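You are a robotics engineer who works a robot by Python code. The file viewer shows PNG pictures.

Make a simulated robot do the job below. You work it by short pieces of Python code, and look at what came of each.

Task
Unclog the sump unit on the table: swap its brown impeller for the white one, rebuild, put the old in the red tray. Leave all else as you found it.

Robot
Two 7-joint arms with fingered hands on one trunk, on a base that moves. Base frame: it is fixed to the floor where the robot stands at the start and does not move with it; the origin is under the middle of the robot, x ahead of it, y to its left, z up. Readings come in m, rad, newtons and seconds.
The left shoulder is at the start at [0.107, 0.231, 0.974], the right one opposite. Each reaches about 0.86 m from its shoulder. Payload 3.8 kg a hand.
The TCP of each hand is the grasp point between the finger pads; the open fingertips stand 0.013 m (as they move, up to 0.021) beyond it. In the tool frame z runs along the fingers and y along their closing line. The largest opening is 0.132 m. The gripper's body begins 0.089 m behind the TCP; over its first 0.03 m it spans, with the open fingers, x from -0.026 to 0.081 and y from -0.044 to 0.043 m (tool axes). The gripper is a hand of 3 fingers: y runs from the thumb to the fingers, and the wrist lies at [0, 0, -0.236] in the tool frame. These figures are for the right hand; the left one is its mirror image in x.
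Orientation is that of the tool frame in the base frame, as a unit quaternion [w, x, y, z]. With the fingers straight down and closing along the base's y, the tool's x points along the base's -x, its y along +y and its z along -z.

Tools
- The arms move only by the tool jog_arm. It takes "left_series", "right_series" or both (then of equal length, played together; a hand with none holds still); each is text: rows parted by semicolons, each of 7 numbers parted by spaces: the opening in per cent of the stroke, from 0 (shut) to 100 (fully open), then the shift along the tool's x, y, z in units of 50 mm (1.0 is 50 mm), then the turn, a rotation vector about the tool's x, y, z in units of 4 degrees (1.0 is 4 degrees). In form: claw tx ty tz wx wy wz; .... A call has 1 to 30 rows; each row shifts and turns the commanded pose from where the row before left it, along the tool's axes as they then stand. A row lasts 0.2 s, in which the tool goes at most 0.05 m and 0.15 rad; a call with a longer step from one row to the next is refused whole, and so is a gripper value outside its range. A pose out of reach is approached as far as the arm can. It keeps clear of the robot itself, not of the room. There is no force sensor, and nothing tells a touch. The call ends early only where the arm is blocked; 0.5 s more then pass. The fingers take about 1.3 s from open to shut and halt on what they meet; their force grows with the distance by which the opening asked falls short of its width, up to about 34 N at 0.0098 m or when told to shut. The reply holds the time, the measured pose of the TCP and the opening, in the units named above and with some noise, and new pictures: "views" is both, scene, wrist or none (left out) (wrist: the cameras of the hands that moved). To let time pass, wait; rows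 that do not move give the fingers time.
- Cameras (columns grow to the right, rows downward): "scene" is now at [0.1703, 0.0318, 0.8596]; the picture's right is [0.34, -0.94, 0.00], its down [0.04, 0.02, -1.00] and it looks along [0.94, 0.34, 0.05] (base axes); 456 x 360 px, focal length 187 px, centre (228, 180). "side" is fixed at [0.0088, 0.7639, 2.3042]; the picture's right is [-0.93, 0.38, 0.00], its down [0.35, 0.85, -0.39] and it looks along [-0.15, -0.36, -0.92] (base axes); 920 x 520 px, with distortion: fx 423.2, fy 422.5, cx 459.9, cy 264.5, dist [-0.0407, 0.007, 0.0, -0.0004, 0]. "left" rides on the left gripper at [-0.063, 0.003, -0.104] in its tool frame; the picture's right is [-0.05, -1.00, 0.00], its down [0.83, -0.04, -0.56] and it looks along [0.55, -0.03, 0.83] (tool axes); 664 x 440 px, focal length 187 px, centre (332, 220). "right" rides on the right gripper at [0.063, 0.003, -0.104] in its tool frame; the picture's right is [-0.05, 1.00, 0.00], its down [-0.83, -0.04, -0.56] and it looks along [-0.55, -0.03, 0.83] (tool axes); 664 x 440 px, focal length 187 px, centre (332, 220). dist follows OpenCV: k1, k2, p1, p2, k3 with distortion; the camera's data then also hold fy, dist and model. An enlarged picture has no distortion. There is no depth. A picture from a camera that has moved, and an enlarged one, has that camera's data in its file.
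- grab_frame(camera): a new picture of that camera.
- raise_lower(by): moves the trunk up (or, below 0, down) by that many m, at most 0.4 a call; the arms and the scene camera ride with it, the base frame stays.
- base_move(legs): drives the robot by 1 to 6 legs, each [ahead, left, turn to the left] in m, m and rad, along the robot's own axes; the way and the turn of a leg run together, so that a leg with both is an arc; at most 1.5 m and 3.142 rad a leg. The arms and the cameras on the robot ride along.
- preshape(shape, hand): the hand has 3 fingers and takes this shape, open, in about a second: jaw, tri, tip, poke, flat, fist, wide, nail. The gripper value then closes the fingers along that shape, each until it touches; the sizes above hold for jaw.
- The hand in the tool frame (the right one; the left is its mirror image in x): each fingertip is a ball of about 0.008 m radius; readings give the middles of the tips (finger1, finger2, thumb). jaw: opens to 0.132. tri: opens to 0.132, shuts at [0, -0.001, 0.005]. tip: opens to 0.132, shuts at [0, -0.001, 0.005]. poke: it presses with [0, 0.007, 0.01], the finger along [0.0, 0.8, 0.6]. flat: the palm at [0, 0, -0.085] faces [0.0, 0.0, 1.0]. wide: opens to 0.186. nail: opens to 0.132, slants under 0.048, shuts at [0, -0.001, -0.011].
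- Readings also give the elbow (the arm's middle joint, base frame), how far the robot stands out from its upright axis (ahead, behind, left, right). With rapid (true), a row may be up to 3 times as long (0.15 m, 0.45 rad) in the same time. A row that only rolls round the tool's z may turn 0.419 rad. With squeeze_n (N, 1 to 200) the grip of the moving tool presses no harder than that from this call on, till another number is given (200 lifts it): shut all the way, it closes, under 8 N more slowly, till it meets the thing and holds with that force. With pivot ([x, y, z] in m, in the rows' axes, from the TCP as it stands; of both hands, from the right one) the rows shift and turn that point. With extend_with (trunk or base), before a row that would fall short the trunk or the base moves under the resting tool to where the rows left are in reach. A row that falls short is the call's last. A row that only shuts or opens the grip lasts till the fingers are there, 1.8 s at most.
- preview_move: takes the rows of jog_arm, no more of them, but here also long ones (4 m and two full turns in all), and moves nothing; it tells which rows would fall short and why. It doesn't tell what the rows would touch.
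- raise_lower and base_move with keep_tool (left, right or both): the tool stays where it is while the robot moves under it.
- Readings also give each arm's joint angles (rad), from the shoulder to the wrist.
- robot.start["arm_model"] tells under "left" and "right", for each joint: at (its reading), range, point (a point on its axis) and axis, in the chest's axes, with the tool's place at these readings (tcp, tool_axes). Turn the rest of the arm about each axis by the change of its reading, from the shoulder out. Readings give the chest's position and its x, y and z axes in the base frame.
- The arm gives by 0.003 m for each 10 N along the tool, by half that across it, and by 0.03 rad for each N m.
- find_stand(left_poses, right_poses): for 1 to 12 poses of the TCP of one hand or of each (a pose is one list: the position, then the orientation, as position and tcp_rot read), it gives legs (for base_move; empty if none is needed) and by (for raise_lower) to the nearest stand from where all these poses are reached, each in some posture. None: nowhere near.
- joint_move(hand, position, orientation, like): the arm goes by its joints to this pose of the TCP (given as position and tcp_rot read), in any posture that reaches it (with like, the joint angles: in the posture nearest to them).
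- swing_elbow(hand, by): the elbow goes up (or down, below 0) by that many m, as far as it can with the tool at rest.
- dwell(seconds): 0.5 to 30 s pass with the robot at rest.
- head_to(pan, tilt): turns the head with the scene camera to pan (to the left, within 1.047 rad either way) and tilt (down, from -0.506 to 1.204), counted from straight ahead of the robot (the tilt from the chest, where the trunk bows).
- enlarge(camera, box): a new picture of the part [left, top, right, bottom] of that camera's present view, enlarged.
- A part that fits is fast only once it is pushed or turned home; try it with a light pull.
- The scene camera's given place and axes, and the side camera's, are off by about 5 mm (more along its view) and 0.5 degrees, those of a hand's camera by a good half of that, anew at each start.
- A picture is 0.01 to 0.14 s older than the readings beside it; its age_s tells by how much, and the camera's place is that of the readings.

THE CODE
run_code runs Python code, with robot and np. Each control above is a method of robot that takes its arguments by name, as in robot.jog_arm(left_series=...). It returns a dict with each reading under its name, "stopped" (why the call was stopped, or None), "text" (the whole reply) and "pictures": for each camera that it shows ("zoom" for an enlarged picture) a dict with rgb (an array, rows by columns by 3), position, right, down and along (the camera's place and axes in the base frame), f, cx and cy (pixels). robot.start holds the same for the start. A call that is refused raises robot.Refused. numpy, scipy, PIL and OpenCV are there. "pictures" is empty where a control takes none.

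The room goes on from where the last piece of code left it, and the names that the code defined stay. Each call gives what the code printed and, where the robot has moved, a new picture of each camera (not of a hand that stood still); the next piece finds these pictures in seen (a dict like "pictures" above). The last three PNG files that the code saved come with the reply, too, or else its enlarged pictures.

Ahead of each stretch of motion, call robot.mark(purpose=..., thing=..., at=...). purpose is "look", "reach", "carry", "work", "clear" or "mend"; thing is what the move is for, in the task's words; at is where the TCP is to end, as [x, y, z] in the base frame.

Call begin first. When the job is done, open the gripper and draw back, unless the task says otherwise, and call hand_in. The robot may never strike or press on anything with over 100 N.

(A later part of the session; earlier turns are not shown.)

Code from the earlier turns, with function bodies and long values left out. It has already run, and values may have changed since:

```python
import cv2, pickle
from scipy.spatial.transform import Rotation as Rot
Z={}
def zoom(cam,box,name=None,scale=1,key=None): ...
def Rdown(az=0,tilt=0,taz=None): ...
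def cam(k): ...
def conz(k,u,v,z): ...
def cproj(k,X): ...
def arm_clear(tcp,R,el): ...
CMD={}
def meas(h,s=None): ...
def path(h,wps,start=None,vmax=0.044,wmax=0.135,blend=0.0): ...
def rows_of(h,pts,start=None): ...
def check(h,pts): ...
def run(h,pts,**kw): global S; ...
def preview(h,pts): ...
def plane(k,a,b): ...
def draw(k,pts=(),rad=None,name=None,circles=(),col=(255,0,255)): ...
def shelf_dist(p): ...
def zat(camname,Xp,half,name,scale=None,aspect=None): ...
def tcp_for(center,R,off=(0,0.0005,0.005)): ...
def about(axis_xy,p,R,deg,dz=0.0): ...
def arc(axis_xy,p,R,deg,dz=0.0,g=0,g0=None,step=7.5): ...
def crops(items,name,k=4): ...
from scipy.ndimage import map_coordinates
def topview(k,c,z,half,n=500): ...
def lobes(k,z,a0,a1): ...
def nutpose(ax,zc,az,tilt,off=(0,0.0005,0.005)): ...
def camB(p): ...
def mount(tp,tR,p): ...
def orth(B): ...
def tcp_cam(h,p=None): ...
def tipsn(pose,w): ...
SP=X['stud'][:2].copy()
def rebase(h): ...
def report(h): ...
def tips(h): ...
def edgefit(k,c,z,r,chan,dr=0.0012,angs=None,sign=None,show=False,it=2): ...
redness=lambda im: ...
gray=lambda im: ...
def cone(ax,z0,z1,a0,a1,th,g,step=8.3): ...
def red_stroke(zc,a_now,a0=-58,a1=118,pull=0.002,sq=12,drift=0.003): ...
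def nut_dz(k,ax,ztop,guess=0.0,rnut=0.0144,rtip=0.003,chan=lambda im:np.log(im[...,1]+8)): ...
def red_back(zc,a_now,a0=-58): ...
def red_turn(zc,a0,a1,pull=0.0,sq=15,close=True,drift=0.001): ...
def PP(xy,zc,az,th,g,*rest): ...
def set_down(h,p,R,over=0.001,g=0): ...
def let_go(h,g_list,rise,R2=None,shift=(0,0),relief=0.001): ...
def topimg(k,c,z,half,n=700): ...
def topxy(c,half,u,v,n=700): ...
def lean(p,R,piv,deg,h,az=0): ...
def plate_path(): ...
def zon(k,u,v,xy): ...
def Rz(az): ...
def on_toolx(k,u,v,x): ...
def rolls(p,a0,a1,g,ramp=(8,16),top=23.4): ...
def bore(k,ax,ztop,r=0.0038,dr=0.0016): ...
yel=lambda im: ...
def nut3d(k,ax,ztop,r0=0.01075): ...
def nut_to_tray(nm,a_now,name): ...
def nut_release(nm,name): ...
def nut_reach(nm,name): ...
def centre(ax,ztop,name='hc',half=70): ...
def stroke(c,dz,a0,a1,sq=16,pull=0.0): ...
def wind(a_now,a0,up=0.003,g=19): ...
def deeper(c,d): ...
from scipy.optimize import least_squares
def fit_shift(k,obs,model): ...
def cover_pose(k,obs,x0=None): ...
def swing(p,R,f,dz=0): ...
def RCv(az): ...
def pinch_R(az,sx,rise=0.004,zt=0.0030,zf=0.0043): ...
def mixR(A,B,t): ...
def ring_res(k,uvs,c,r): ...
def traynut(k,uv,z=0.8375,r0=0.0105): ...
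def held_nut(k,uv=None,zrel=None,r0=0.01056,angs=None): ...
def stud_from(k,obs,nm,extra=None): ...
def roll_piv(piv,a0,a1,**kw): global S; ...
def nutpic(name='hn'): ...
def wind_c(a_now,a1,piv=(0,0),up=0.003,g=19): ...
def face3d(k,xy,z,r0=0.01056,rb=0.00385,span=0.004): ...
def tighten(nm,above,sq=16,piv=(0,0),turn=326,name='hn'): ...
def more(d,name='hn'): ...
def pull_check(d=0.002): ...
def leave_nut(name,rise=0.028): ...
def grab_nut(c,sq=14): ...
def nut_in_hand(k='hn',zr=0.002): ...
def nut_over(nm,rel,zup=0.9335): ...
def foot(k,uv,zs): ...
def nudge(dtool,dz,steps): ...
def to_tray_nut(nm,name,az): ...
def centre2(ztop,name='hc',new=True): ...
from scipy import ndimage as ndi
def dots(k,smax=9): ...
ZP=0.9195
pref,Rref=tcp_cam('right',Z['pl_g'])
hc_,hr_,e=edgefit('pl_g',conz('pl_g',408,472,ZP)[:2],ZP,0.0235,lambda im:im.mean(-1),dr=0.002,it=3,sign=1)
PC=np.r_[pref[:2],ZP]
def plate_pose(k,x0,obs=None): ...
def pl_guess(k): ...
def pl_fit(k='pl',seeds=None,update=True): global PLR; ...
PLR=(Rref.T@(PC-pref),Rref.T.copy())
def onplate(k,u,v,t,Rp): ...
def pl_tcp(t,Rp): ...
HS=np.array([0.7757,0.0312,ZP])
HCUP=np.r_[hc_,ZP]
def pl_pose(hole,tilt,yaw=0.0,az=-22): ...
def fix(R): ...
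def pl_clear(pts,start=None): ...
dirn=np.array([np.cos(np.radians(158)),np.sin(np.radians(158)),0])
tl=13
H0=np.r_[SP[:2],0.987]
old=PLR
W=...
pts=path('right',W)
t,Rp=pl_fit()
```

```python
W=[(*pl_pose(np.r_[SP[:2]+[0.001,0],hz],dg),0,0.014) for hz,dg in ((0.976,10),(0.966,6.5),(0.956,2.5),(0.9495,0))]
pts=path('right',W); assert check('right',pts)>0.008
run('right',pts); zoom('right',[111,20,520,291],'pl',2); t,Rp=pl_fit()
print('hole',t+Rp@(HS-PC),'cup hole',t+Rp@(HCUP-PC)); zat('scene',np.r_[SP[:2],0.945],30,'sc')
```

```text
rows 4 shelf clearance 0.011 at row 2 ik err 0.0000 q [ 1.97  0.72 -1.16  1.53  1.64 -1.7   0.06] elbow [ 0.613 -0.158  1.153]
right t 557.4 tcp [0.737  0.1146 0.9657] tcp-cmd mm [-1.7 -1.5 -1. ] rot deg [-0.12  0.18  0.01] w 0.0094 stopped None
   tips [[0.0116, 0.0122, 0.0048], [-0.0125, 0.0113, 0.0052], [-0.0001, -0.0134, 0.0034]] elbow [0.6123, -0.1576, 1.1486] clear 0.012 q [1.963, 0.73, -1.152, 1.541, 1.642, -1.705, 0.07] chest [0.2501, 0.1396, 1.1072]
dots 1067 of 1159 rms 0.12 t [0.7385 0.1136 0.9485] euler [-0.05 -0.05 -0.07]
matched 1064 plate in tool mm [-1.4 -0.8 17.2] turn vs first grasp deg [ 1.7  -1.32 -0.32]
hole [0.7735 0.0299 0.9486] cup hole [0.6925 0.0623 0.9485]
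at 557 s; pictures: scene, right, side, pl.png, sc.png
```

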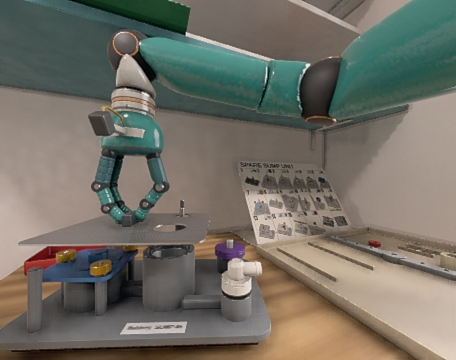

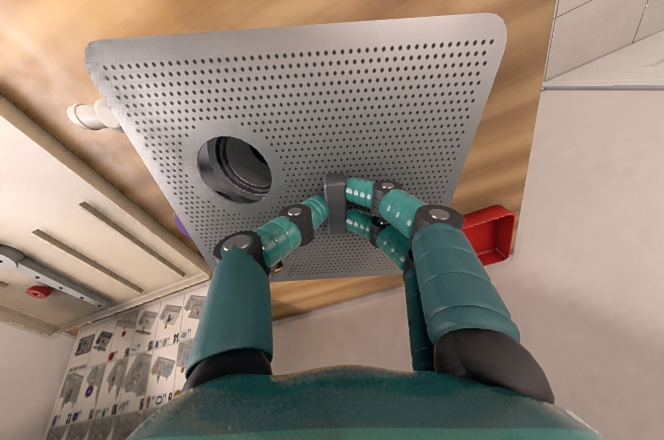

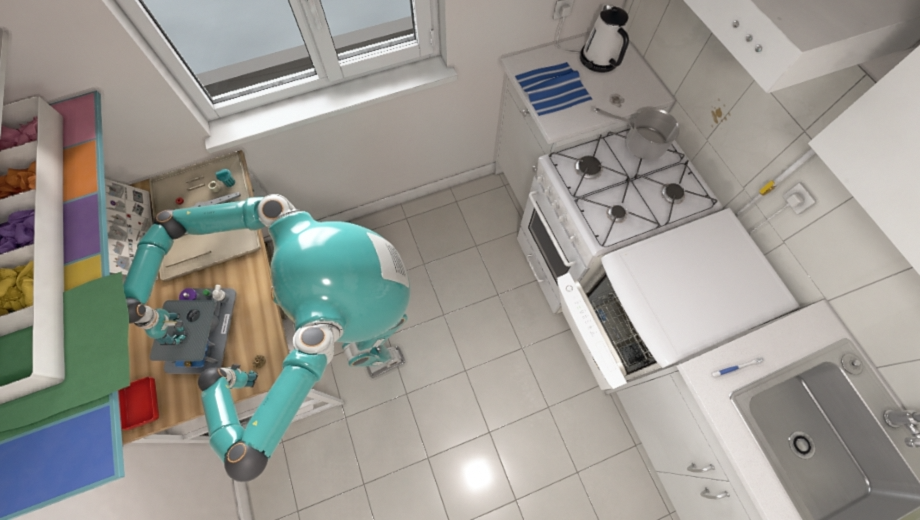

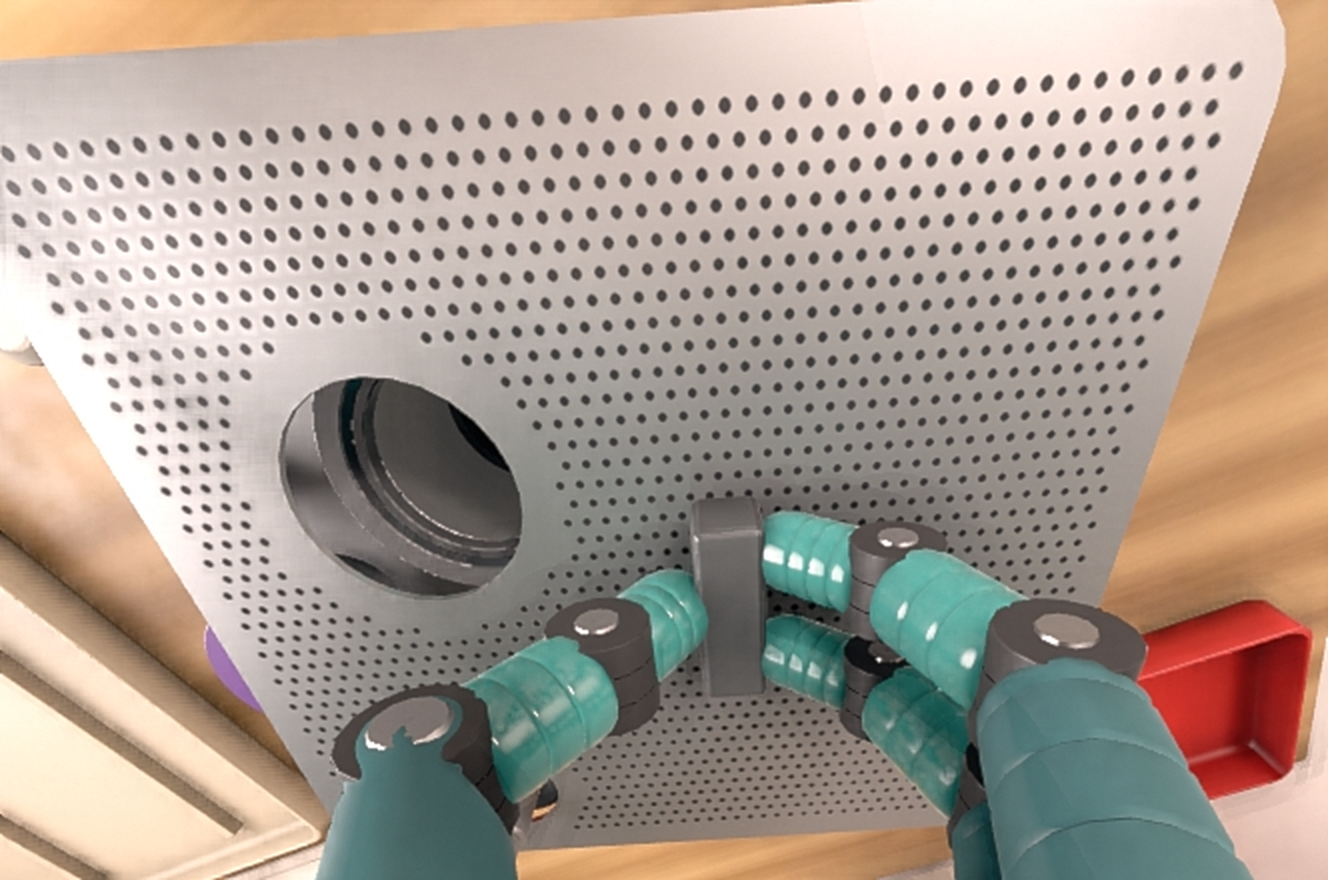

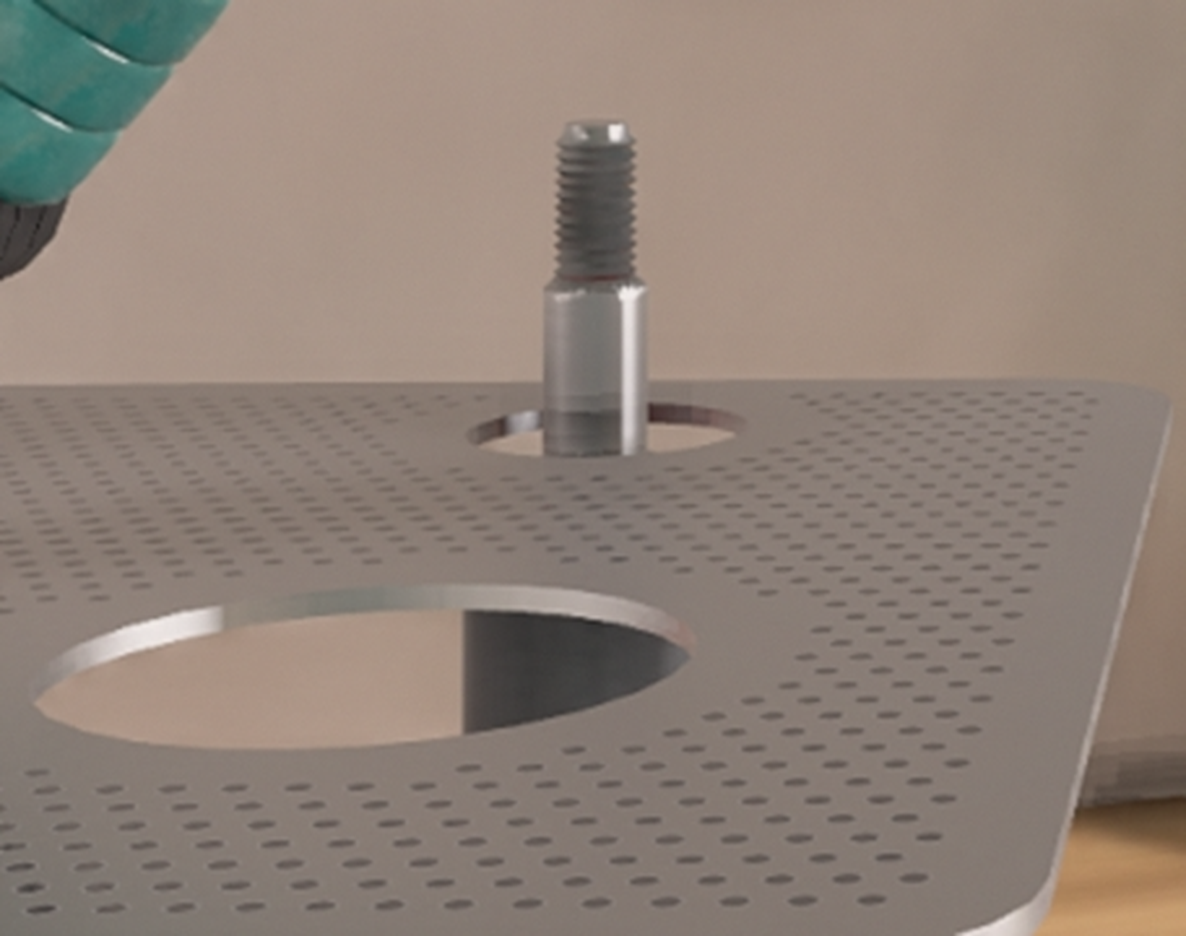

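```python
zoom('right',[255,248,305,281],'ph',1.6); zoom('right',[190,130,280,210],'pc',1.6)
zat('side',np.r_[SP[:2],0.95],22,'sd')
```

```text
at 557 s; pictures: ph.png, pc.png, sd.png
```

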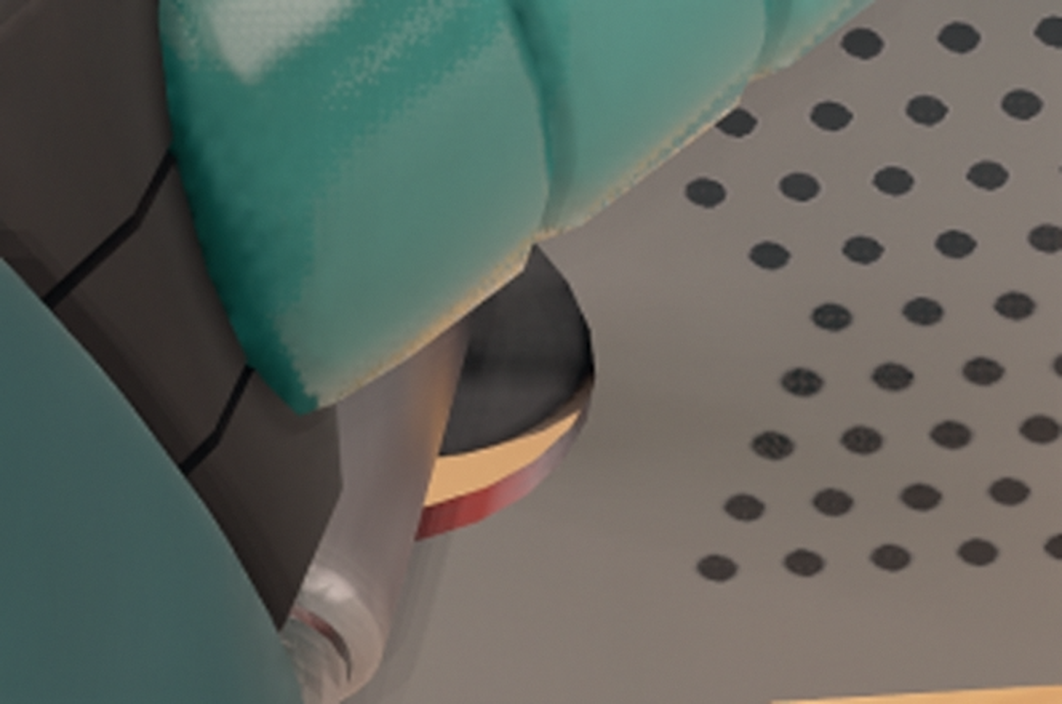

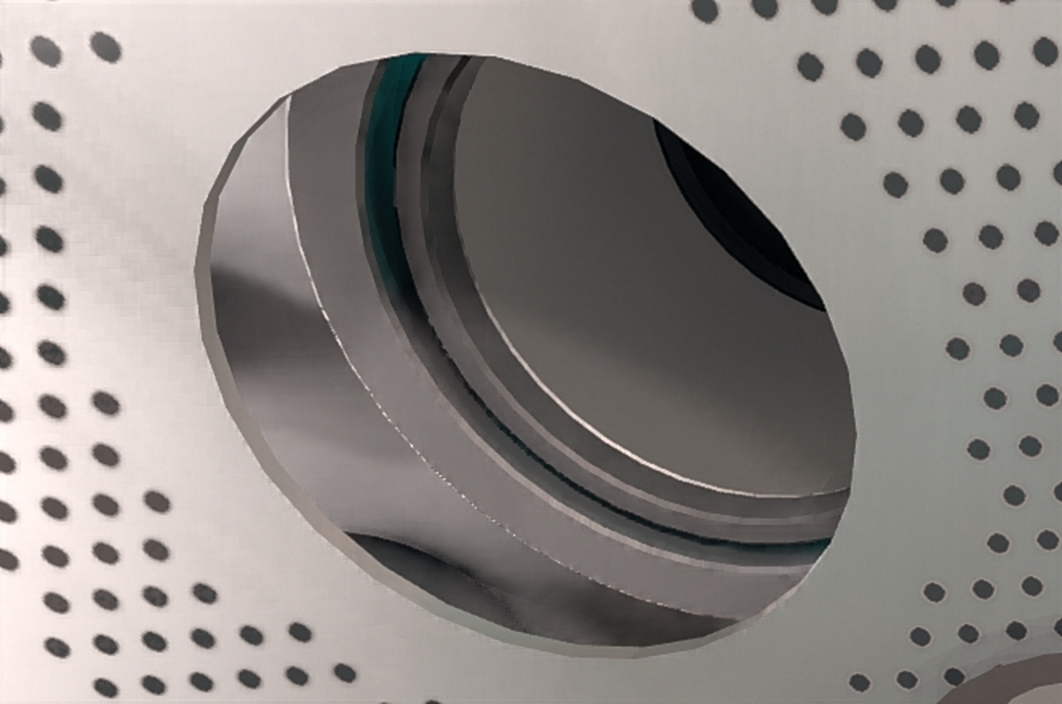

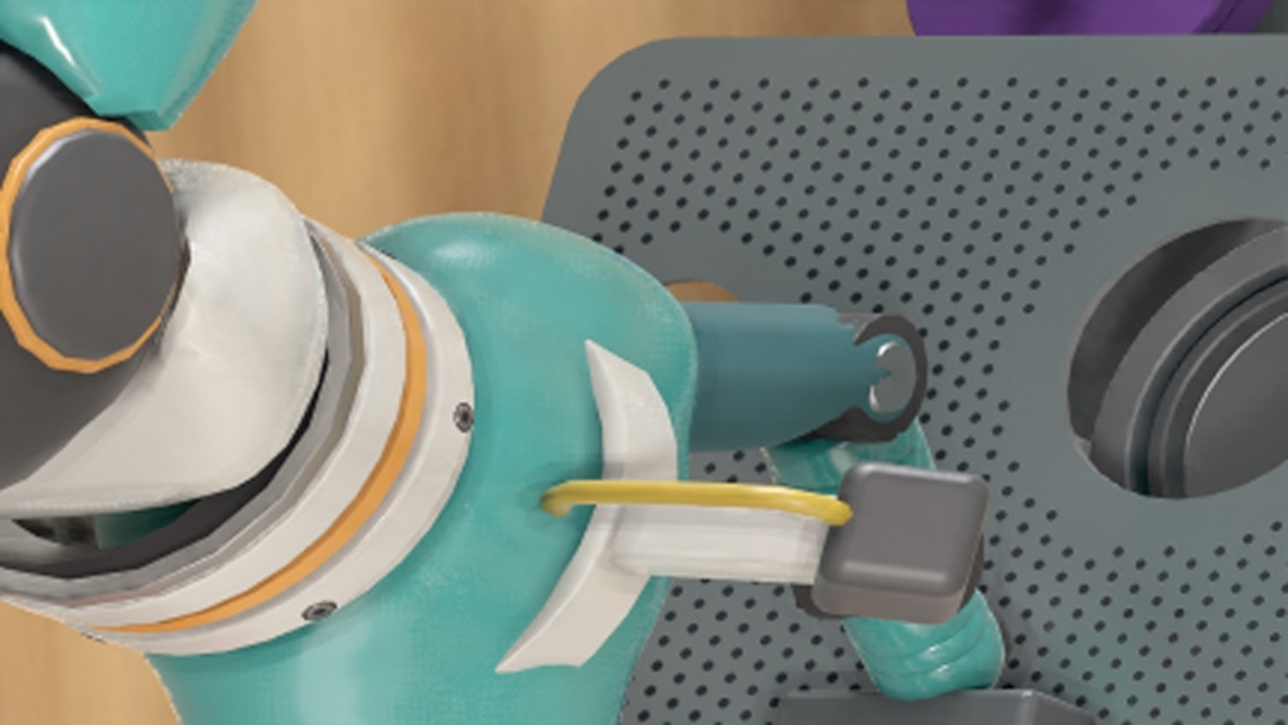

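```python
hole=t+Rp@(HS-PC); cuph=t+Rp@(HCUP-PC)
# plate height above home from the scene picture
zt=zon('sc',596,124,SP[:2])[2]; zh=zon('sc',607,430,SP[:2]+[-0.001,-0.001])[2]; print('tip',zt,'hole',zh,zt-zh)
dz=0.978-(zt-zh)-hole[2]; print('frame dz',dz)
for zw in (0.916,0.917,0.918):
    E=np.array([conz('pc',u,v,zw-dz) for u,v in [(290,100),(288,170),(299,258),(335,340),(385,415),(470,500),(560,563),(650,602),(730,618)]])
    f=least_squares(lambda x:np.linalg.norm(E[:,:2]-x[:2],axis=1)-x[2],[*cuph[:2],0.035],x_scale=1e-3); print(zw,'well-cuphole mm',np.round((f.x[:2]-cuph[:2])*1e3,2),'r',f.x[2],np.round(np.abs(f.fun).max()*1e3,2))
for zq in (0.941,0.9425):
    E=np.array([conz('ph',u,v,zq-dz) for u,v in [(442,455),(500,438),(555,407),(587,375)]])
    o=cam('ph')['position']; L=np.array([conz('ph',u,v,hole[2])[:2]-o[:2] for u,v in [(468,320),(445,428),(415,545)]]); L/=np.linalg.norm(L,axis=1)[:,None]
    f=least_squares(lambda x:np.r_[np.linalg.norm(E[:,:2]-x,axis=1)-0.012,np.abs(L[:,0]*(x-o[:2])[1]-L[:,1]*(x-o[:2])[0])-0.005],hole[:2],x_scale=1e-3); print(zq,'post-hole mm',np.round((f.x-hole[:2])*1e3,2),np.round(f.fun*1e3,2))
```

```text
tip 0.9781498571003298 hole 0.9483227997370234 0.029827057363306375
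frame dz -0.00041370869132340005
0.916 well-cuphole mm [2.87 0.81] r 0.03531858829296295 0.35
0.917 well-cuphole mm [2.75 1.29] r 0.03508733049072209 0.35
0.918 well-cuphole mm [2.62 1.77] r 0.03485607218378986 0.34
0.941 post-hole mm [ 3.37 -0.22] [ 0.39  0.01 -0.35 -0.57 -0.01  0.28  0.38]
0.9425 post-hole mm [2.04 1.08] [ 0.4   0.02 -0.35 -0.59 -0.01  0.29  0.38]
at 557 s; pictures: none, as the robot has not moved
```

```python
p,R=CMD['right']; dd=np.array([0.002,0.0007,0]); Q=Rot.from_euler('z',-0.25,degrees=True).as_matrix(); hp_=np.r_[SP[:2],0]
p1=hp_+Q@(p-hp_)+dd; R1=Q@R
run('right',[(p1+[0,0,-0.001],R1,0),(p1+[0,0,-0.004],R1,0),(p1+[0,0,-0.008],R1,0)])
zoom('right',[111,20,520,291],'pl',2); t,Rp=pl_fit(); zoom('right',[255,248,305,281],'ph',1.6); zat('scene',np.r_[SP[:2],0.94],30,'sc')
```

```text
right t 558.5 tcp [0.7393 0.1166 0.9573] tcp-cmd mm [-1.8 -0.3 -1.4] rot deg [-0.14  0.06  0.36] w 0.0094 stopped None
   tips [[0.0116, 0.0122, 0.0048], [-0.0125, 0.0113, 0.0052], [-0.0001, -0.0134, 0.0034]] elbow [0.6136, -0.1568, 1.148] clear 0.020 q [1.953, 0.721, -1.159, 1.532, 1.627, -1.693, 0.063] chest [0.2501, 0.1395, 1.1072]
dots 1068 of 1174 rms 0.12 t [0.7408 0.1157 0.9401] euler [-0.1  -0.19  0.04]
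matched 1065 plate in tool mm [-1.4 -0.8 17.2] turn vs first grasp deg [ 1.71 -1.35 -0.32]
at 559 s; pictures: scene, right, side, pl.png, ph.png, sc.png
```

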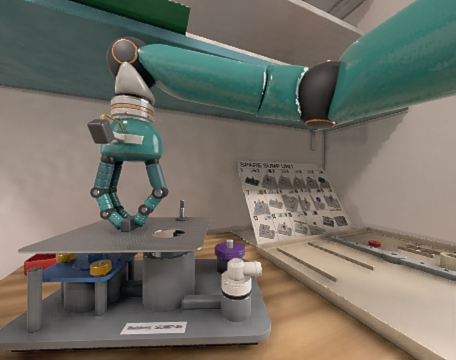

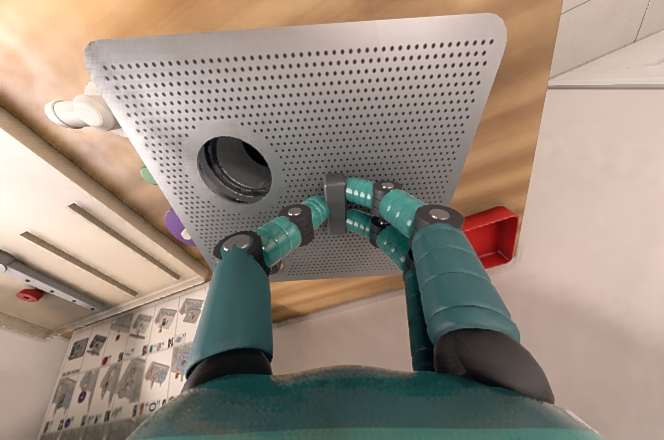

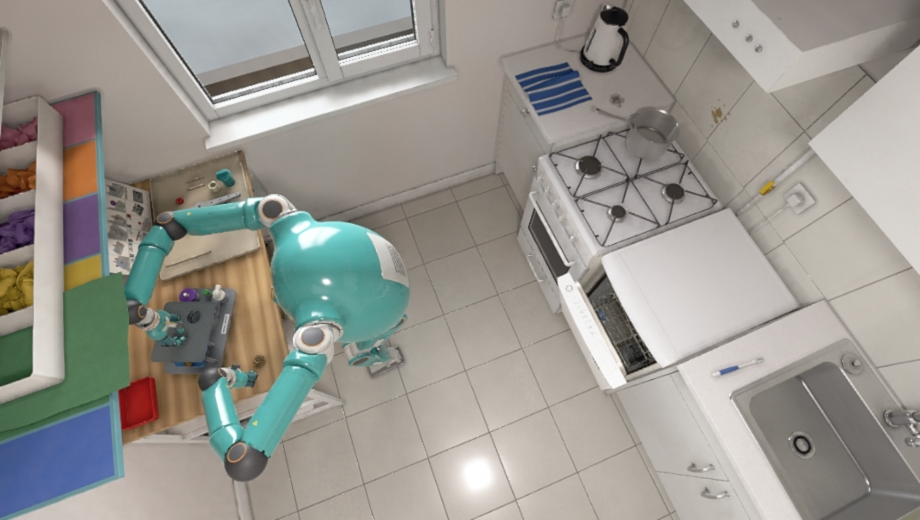

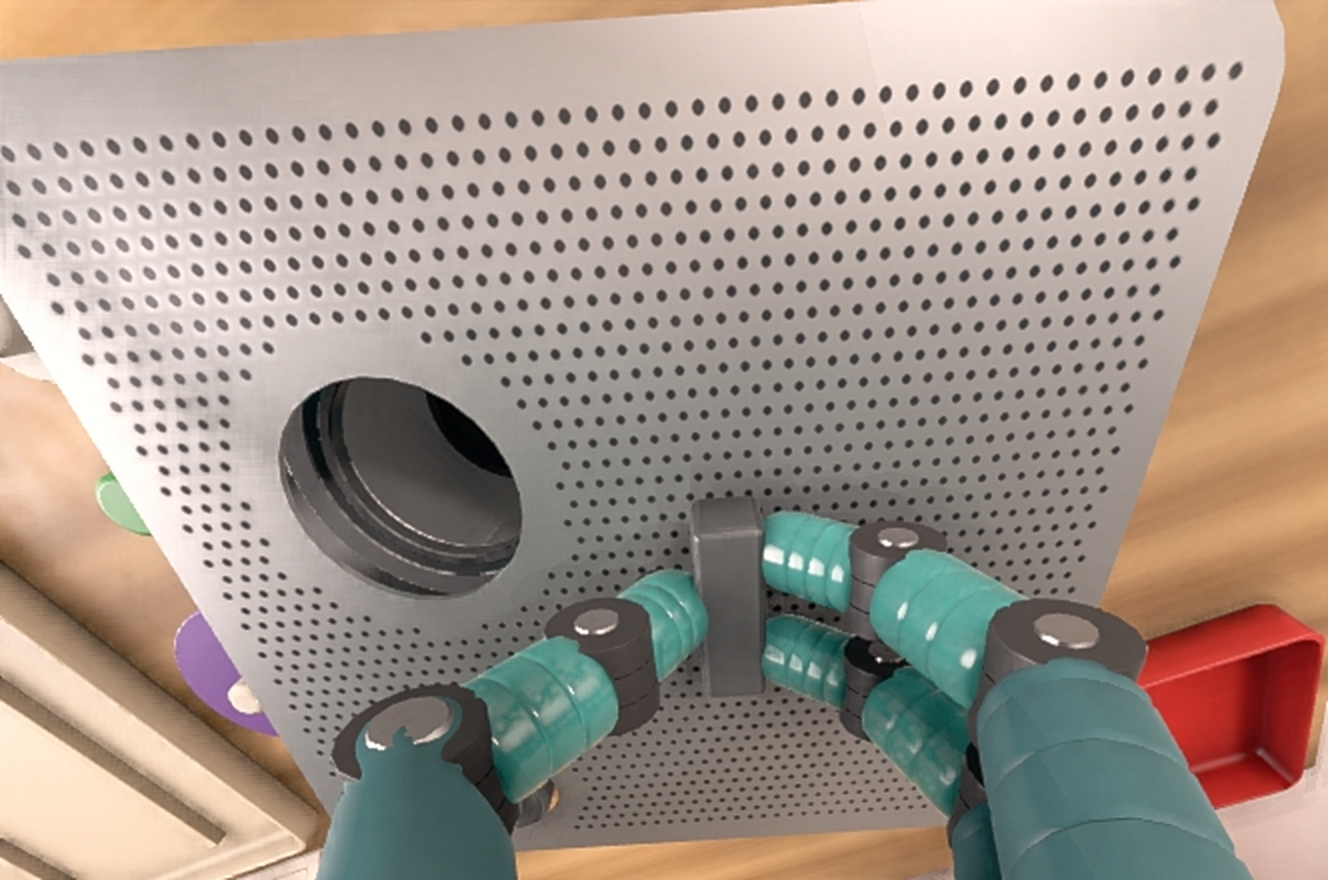

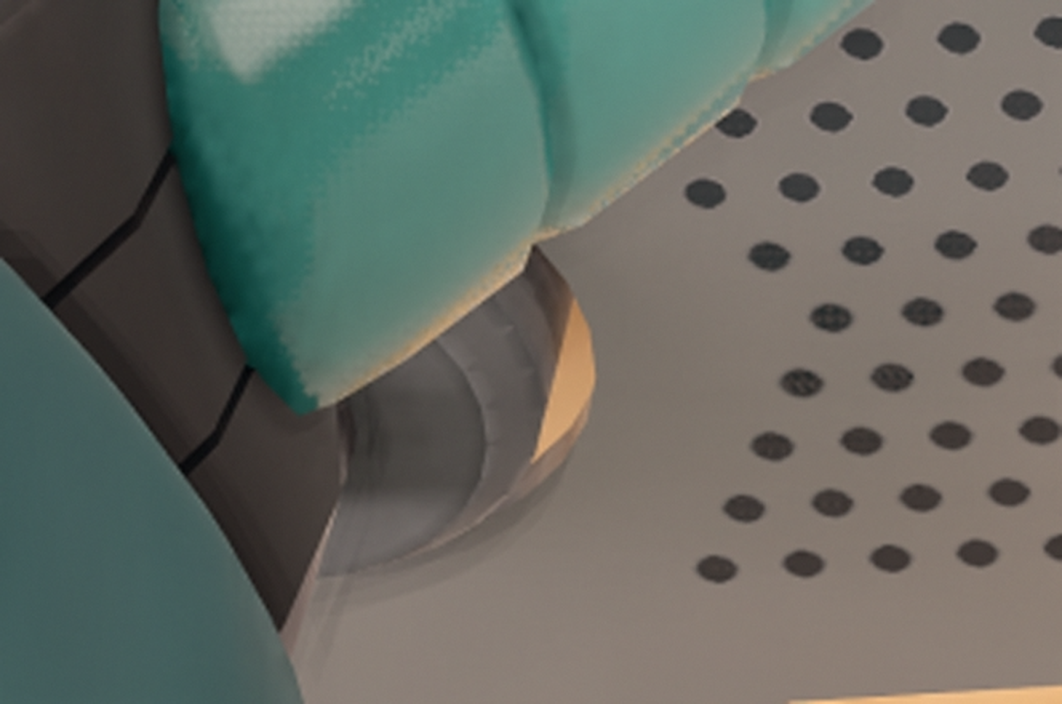

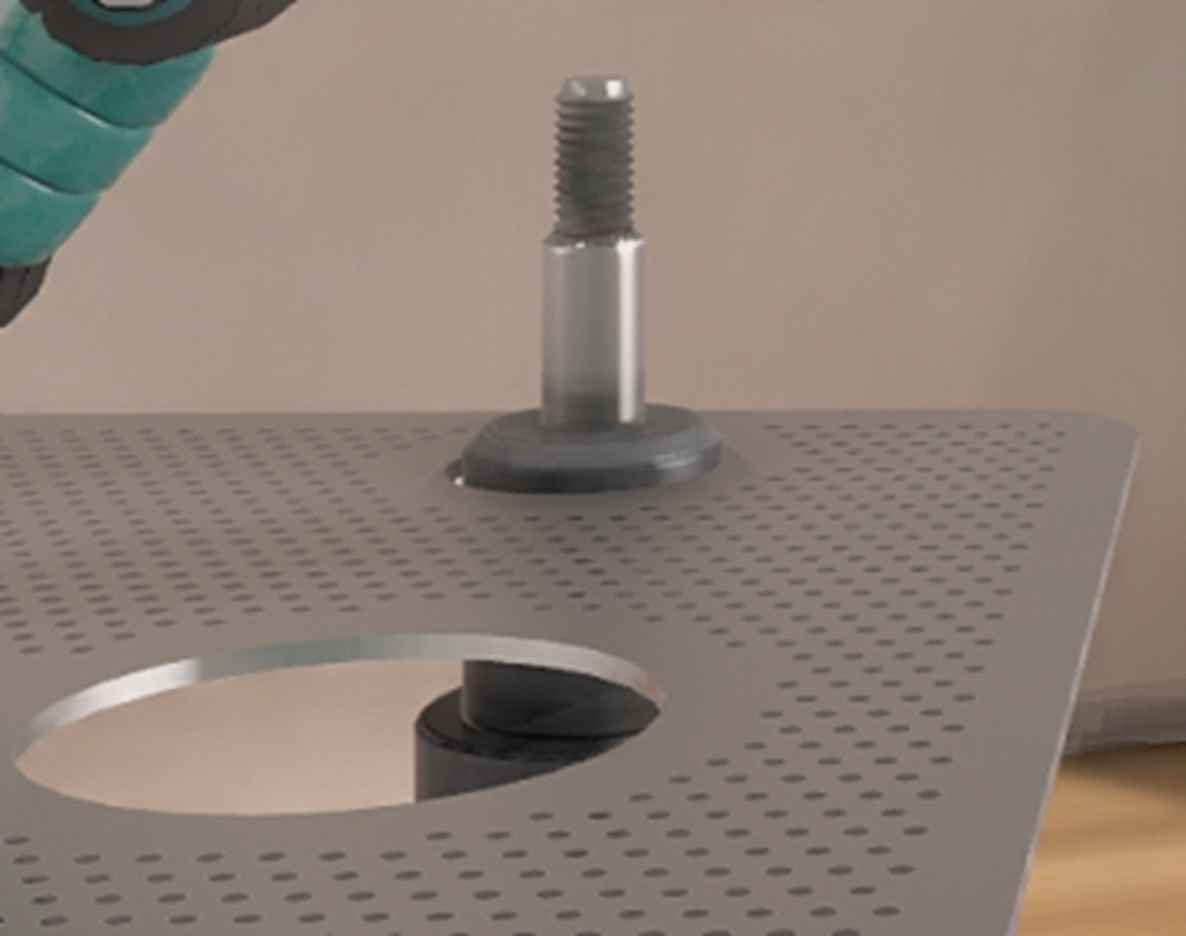

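```python
p,R=CMD['right']; dd=np.array([-0.0001,-0.0006,0])
run('right',[(p+dd+[0,0,-z],R,0) for z in (0.002,0.007,0.013,0.0172)])
zoom('right',[111,20,520,291],'pl',2); t,Rp=pl_fit(); zoom('right',[190,130,280,210],'pc',1.6); zat('scene',np.r_[0.72,0.05,0.925],42,'sc')
```

```text
right t 559.8 tcp [0.7381 0.1147 0.9408] tcp-cmd mm [-2.9 -1.6 -0.8] rot deg [-0.22  0.07  0.16] w 0.0094 stopped None
   tips [[0.0116, 0.0122, 0.0048], [-0.0125, 0.0113, 0.0052], [-0.0001, -0.0134, 0.0034]] elbow [0.6136, -0.1643, 1.1391] clear 0.037 q [1.923, 0.721, -1.168, 1.546, 1.602, -1.67, 0.066] chest [0.2501, 0.1395, 1.1072]
dots 1066 of 1165 rms 0.12 t [0.7396 0.1137 0.9235] euler [-0.18 -0.19 -0.17]
matched 1064 plate in tool mm [-1.5 -0.8 17.2] turn vs first grasp deg [ 1.71 -1.36 -0.32]
at 560 s; pictures: scene, right, side, pl.png, pc.png, sc.png
```

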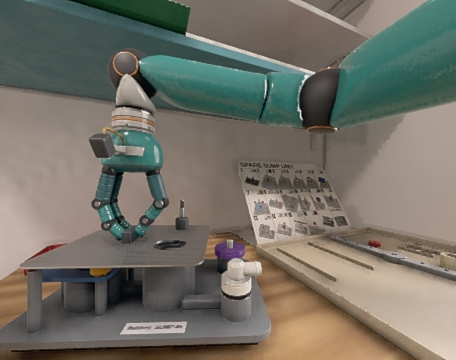

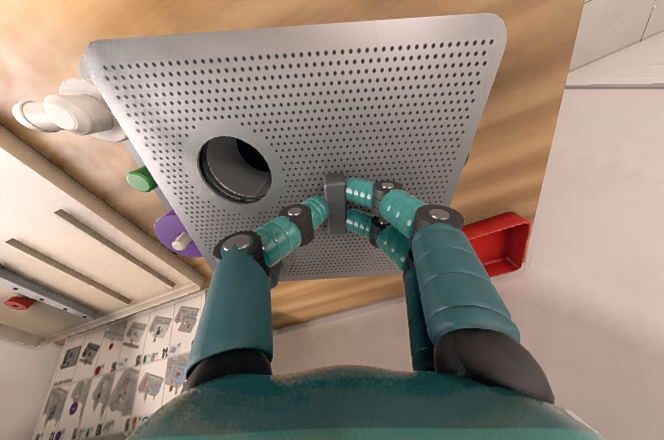

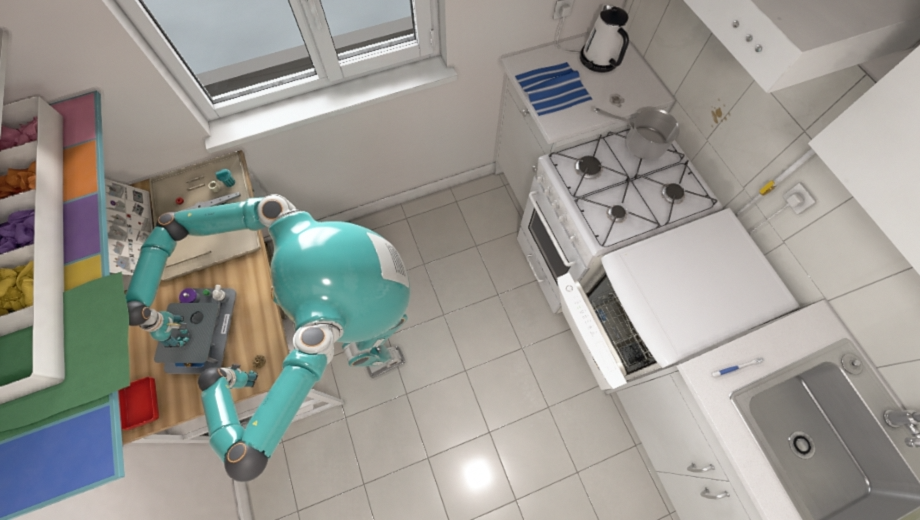

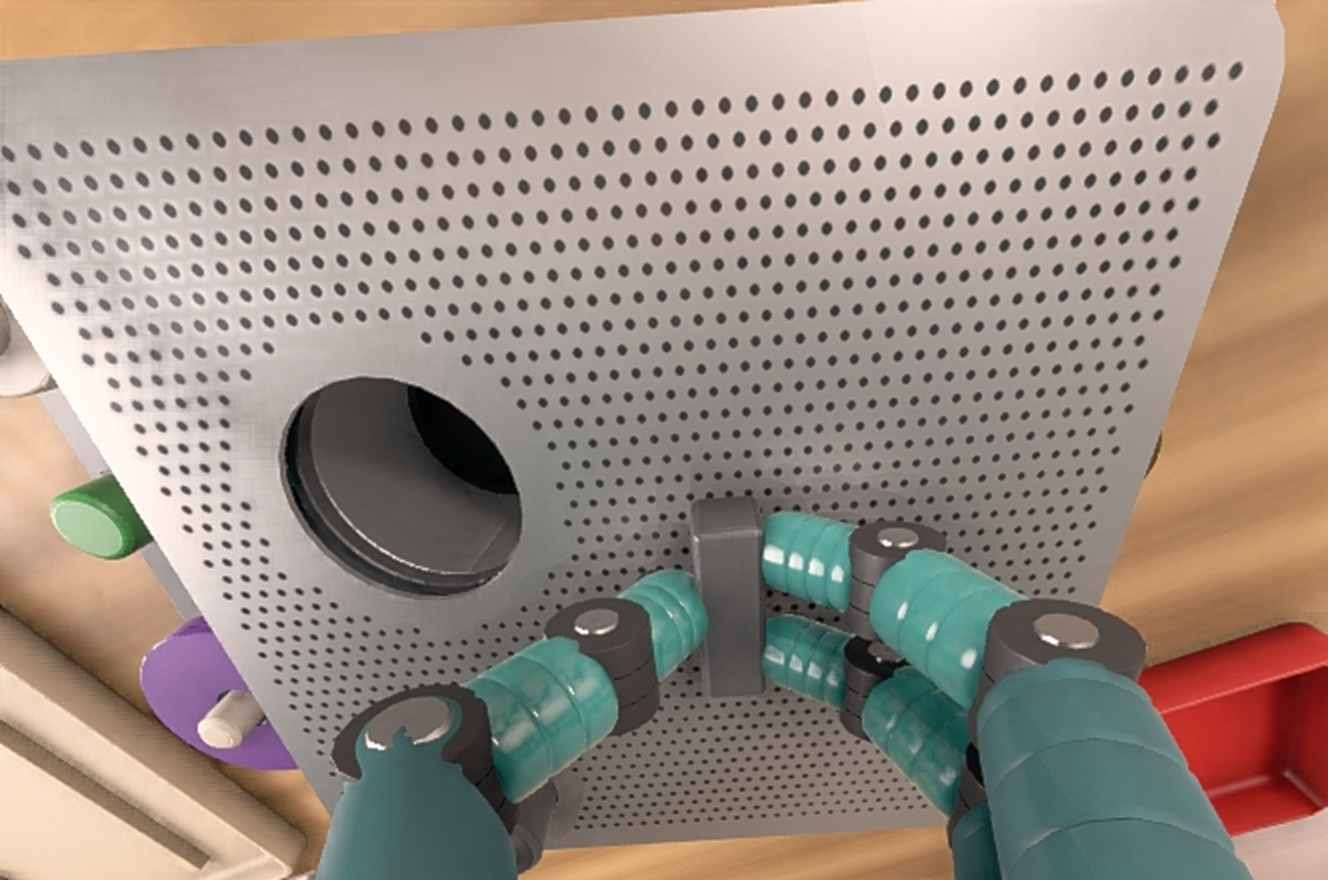

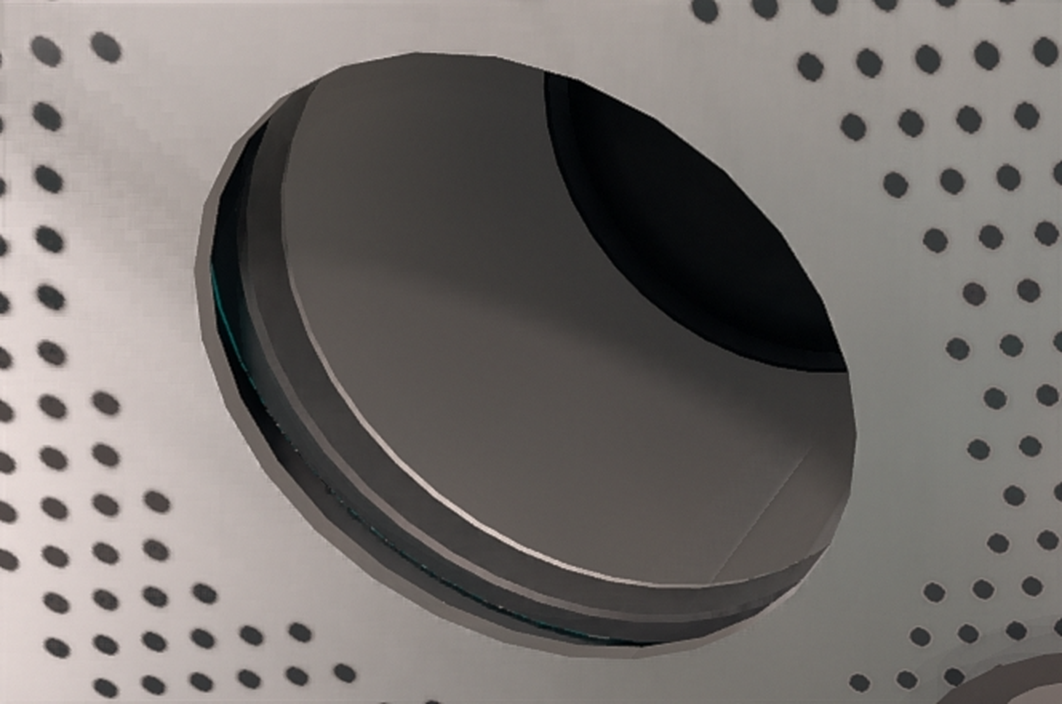

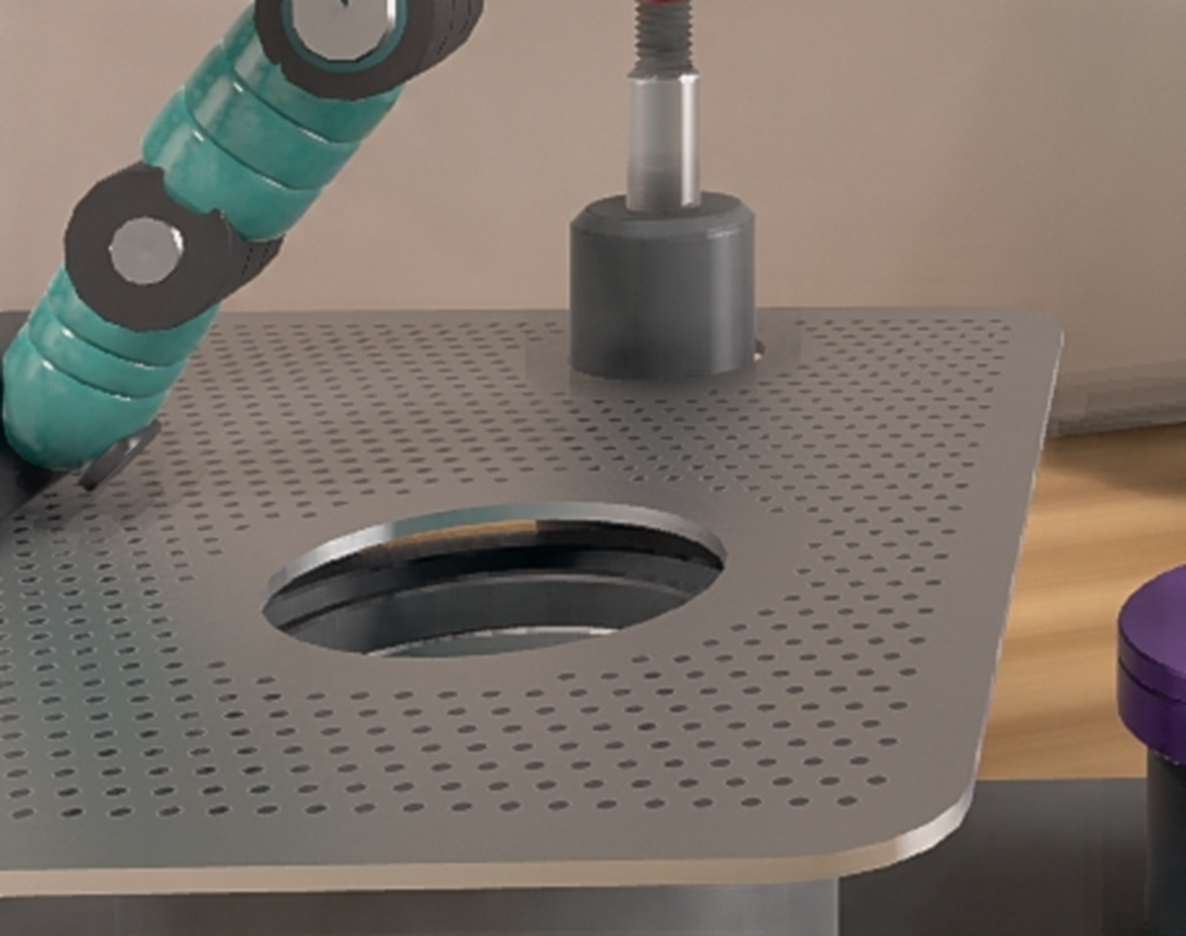

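```python
cuph=t+Rp@(HCUP-PC)
zpl=zon('sc',664,357,SP[:2])[2]-zon('sc',664,203,SP[:2])[2]+0.9435; print('plate top by scene',zpl,'by hand',cuph[2])
def ridge(k,c,z,r,angs,dr=0.003):
    im=cv2.GaussianBlur(Z[k]['rgb'].astype(np.float32).mean(-1),(0,0),0.8); P_=[]
    for a in np.radians(angs):
        rr=np.linspace(r-dr,r+dr,121); uv=cproj(k,np.c_[c[0]+rr*np.cos(a),c[1]+rr*np.sin(a),np.full(len(rr),z)])-0.5
        s=map_coordinates(im,[uv[:,1],uv[:,0]],order=1); s=s-ndi.uniform_filter1d(s,31); j=np.argmax(s[5:-5])+5; P_.append(np.array(c[:2])+rr[j]*np.array([np.cos(a),np.sin(a)]))
    return np.array(P_)
for zr in (0.908,0.910,0.912):
  for k,ch,off,seed in (('pl_g',HCUP,0.0,[(313,470),(400,560),(495,555)]),('pc',cuph,cuph[2]-0.9233,[(310,335),(560,567),(800,562)])):
    E=np.array([conz(k,u,v,zr+off) for u,v in seed]); f=least_squares(lambda x:np.linalg.norm(E[:,:2]-x[:2],axis=1)-x[2],[*ch[:2],0.023],x_scale=1e-3)
    an=np.degrees(np.arctan2(*(E[:,:2]-f.x[:2]).T[::-1])); E=ridge(k,f.x,zr+off,f.x[2],np.linspace(an[0],an[2],40),dr=0.001)
    f=least_squares(lambda x:np.linalg.norm(E-x[:2],axis=1)-x[2],f.x,x_scale=1e-3,loss='cauchy',f_scale=1e-4)
    g=least_squares(lambda x:np.linalg.norm(E-x[:2],axis=1)-0.0235,f.x[:2],x_scale=1e-3,loss='cauchy',f_scale=1e-4)
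    print(zr,k,'ring-hole mm',np.round((f.x[:2]-ch[:2])*1e3,2),'r %.4f'%f.x[2],'fixed r',np.round((g.x-ch[:2])*1e3,2))
```

```text
plate top by scene 0.9221887822662536 by hand 0.9235508404342827
0.908 pl_g ring-hole mm [ 0.53 -3.01] r 0.0235 fixed r [ 0.54 -3.04]
0.908 pc ring-hole mm [-0.12  0.24] r 0.0250 fixed r [ 0.71 -1.19]
0.91 pl_g ring-hole mm [ 0.26 -1.74] r 0.0232 fixed r [ 0.14 -1.44]
0.91 pc ring-hole mm [-0.36  1.34] r 0.0247 fixed r [0.26 0.23]
0.912 pl_g ring-hole mm [-0.01 -0.48] r 0.0229 fixed r [-0.25  0.15]
0.912 pc ring-hole mm [-0.6   2.43] r 0.0243 fixed r [-0.19  1.65]
at 560 s; pictures: none, as the robot has not moved
```

```python
p,R=CMD['right']; dd=np.array([0.0001,0.0006,0]); Q=Rot.from_euler('z',-0.25,degrees=True).as_matrix()
p1=hp_+Q@(p-hp_)+dd; R1=Q@R
run('right',[(p1+[0,0,-z],R1,0) for z in (0.0005,0.002,0.0035,0.0045)])
zoom('right',[111,20,520,291],'pl',2); t,Rp=pl_fit(); zoom('right',[190,130,280,210],'pc',1.6); zat('scene',np.r_[0.72,0.06,0.91],50,'sc')
```

```text
right t 560.9 tcp [0.7393 0.1167 0.9363] tcp-cmd mm [-2.1 -0.4 -0.7] rot deg [-0.13  0.09  0.07] w 0.0094 stopped None
   tips [[0.0116, 0.0122, 0.0048], [-0.0125, 0.0113, 0.0052], [-0.0001, -0.0134, 0.0034]] elbow [0.6156, -0.1602, 1.1348] clear 0.041 q [1.918, 0.716, -1.171, 1.546, 1.597, -1.665, 0.077] chest [0.2501, 0.1395, 1.1072]
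dots 1063 of 1144 rms 0.12 t [0.7408 0.1157 0.9191] euler [-0.09 -0.16 -0.52]
matched 1060 plate in tool mm [-1.5 -0.8 17.2] turn vs first grasp deg [ 1.72 -1.36 -0.32]
at 561 s; pictures: scene, right, side, pl.png, pc.png, sc.png
```

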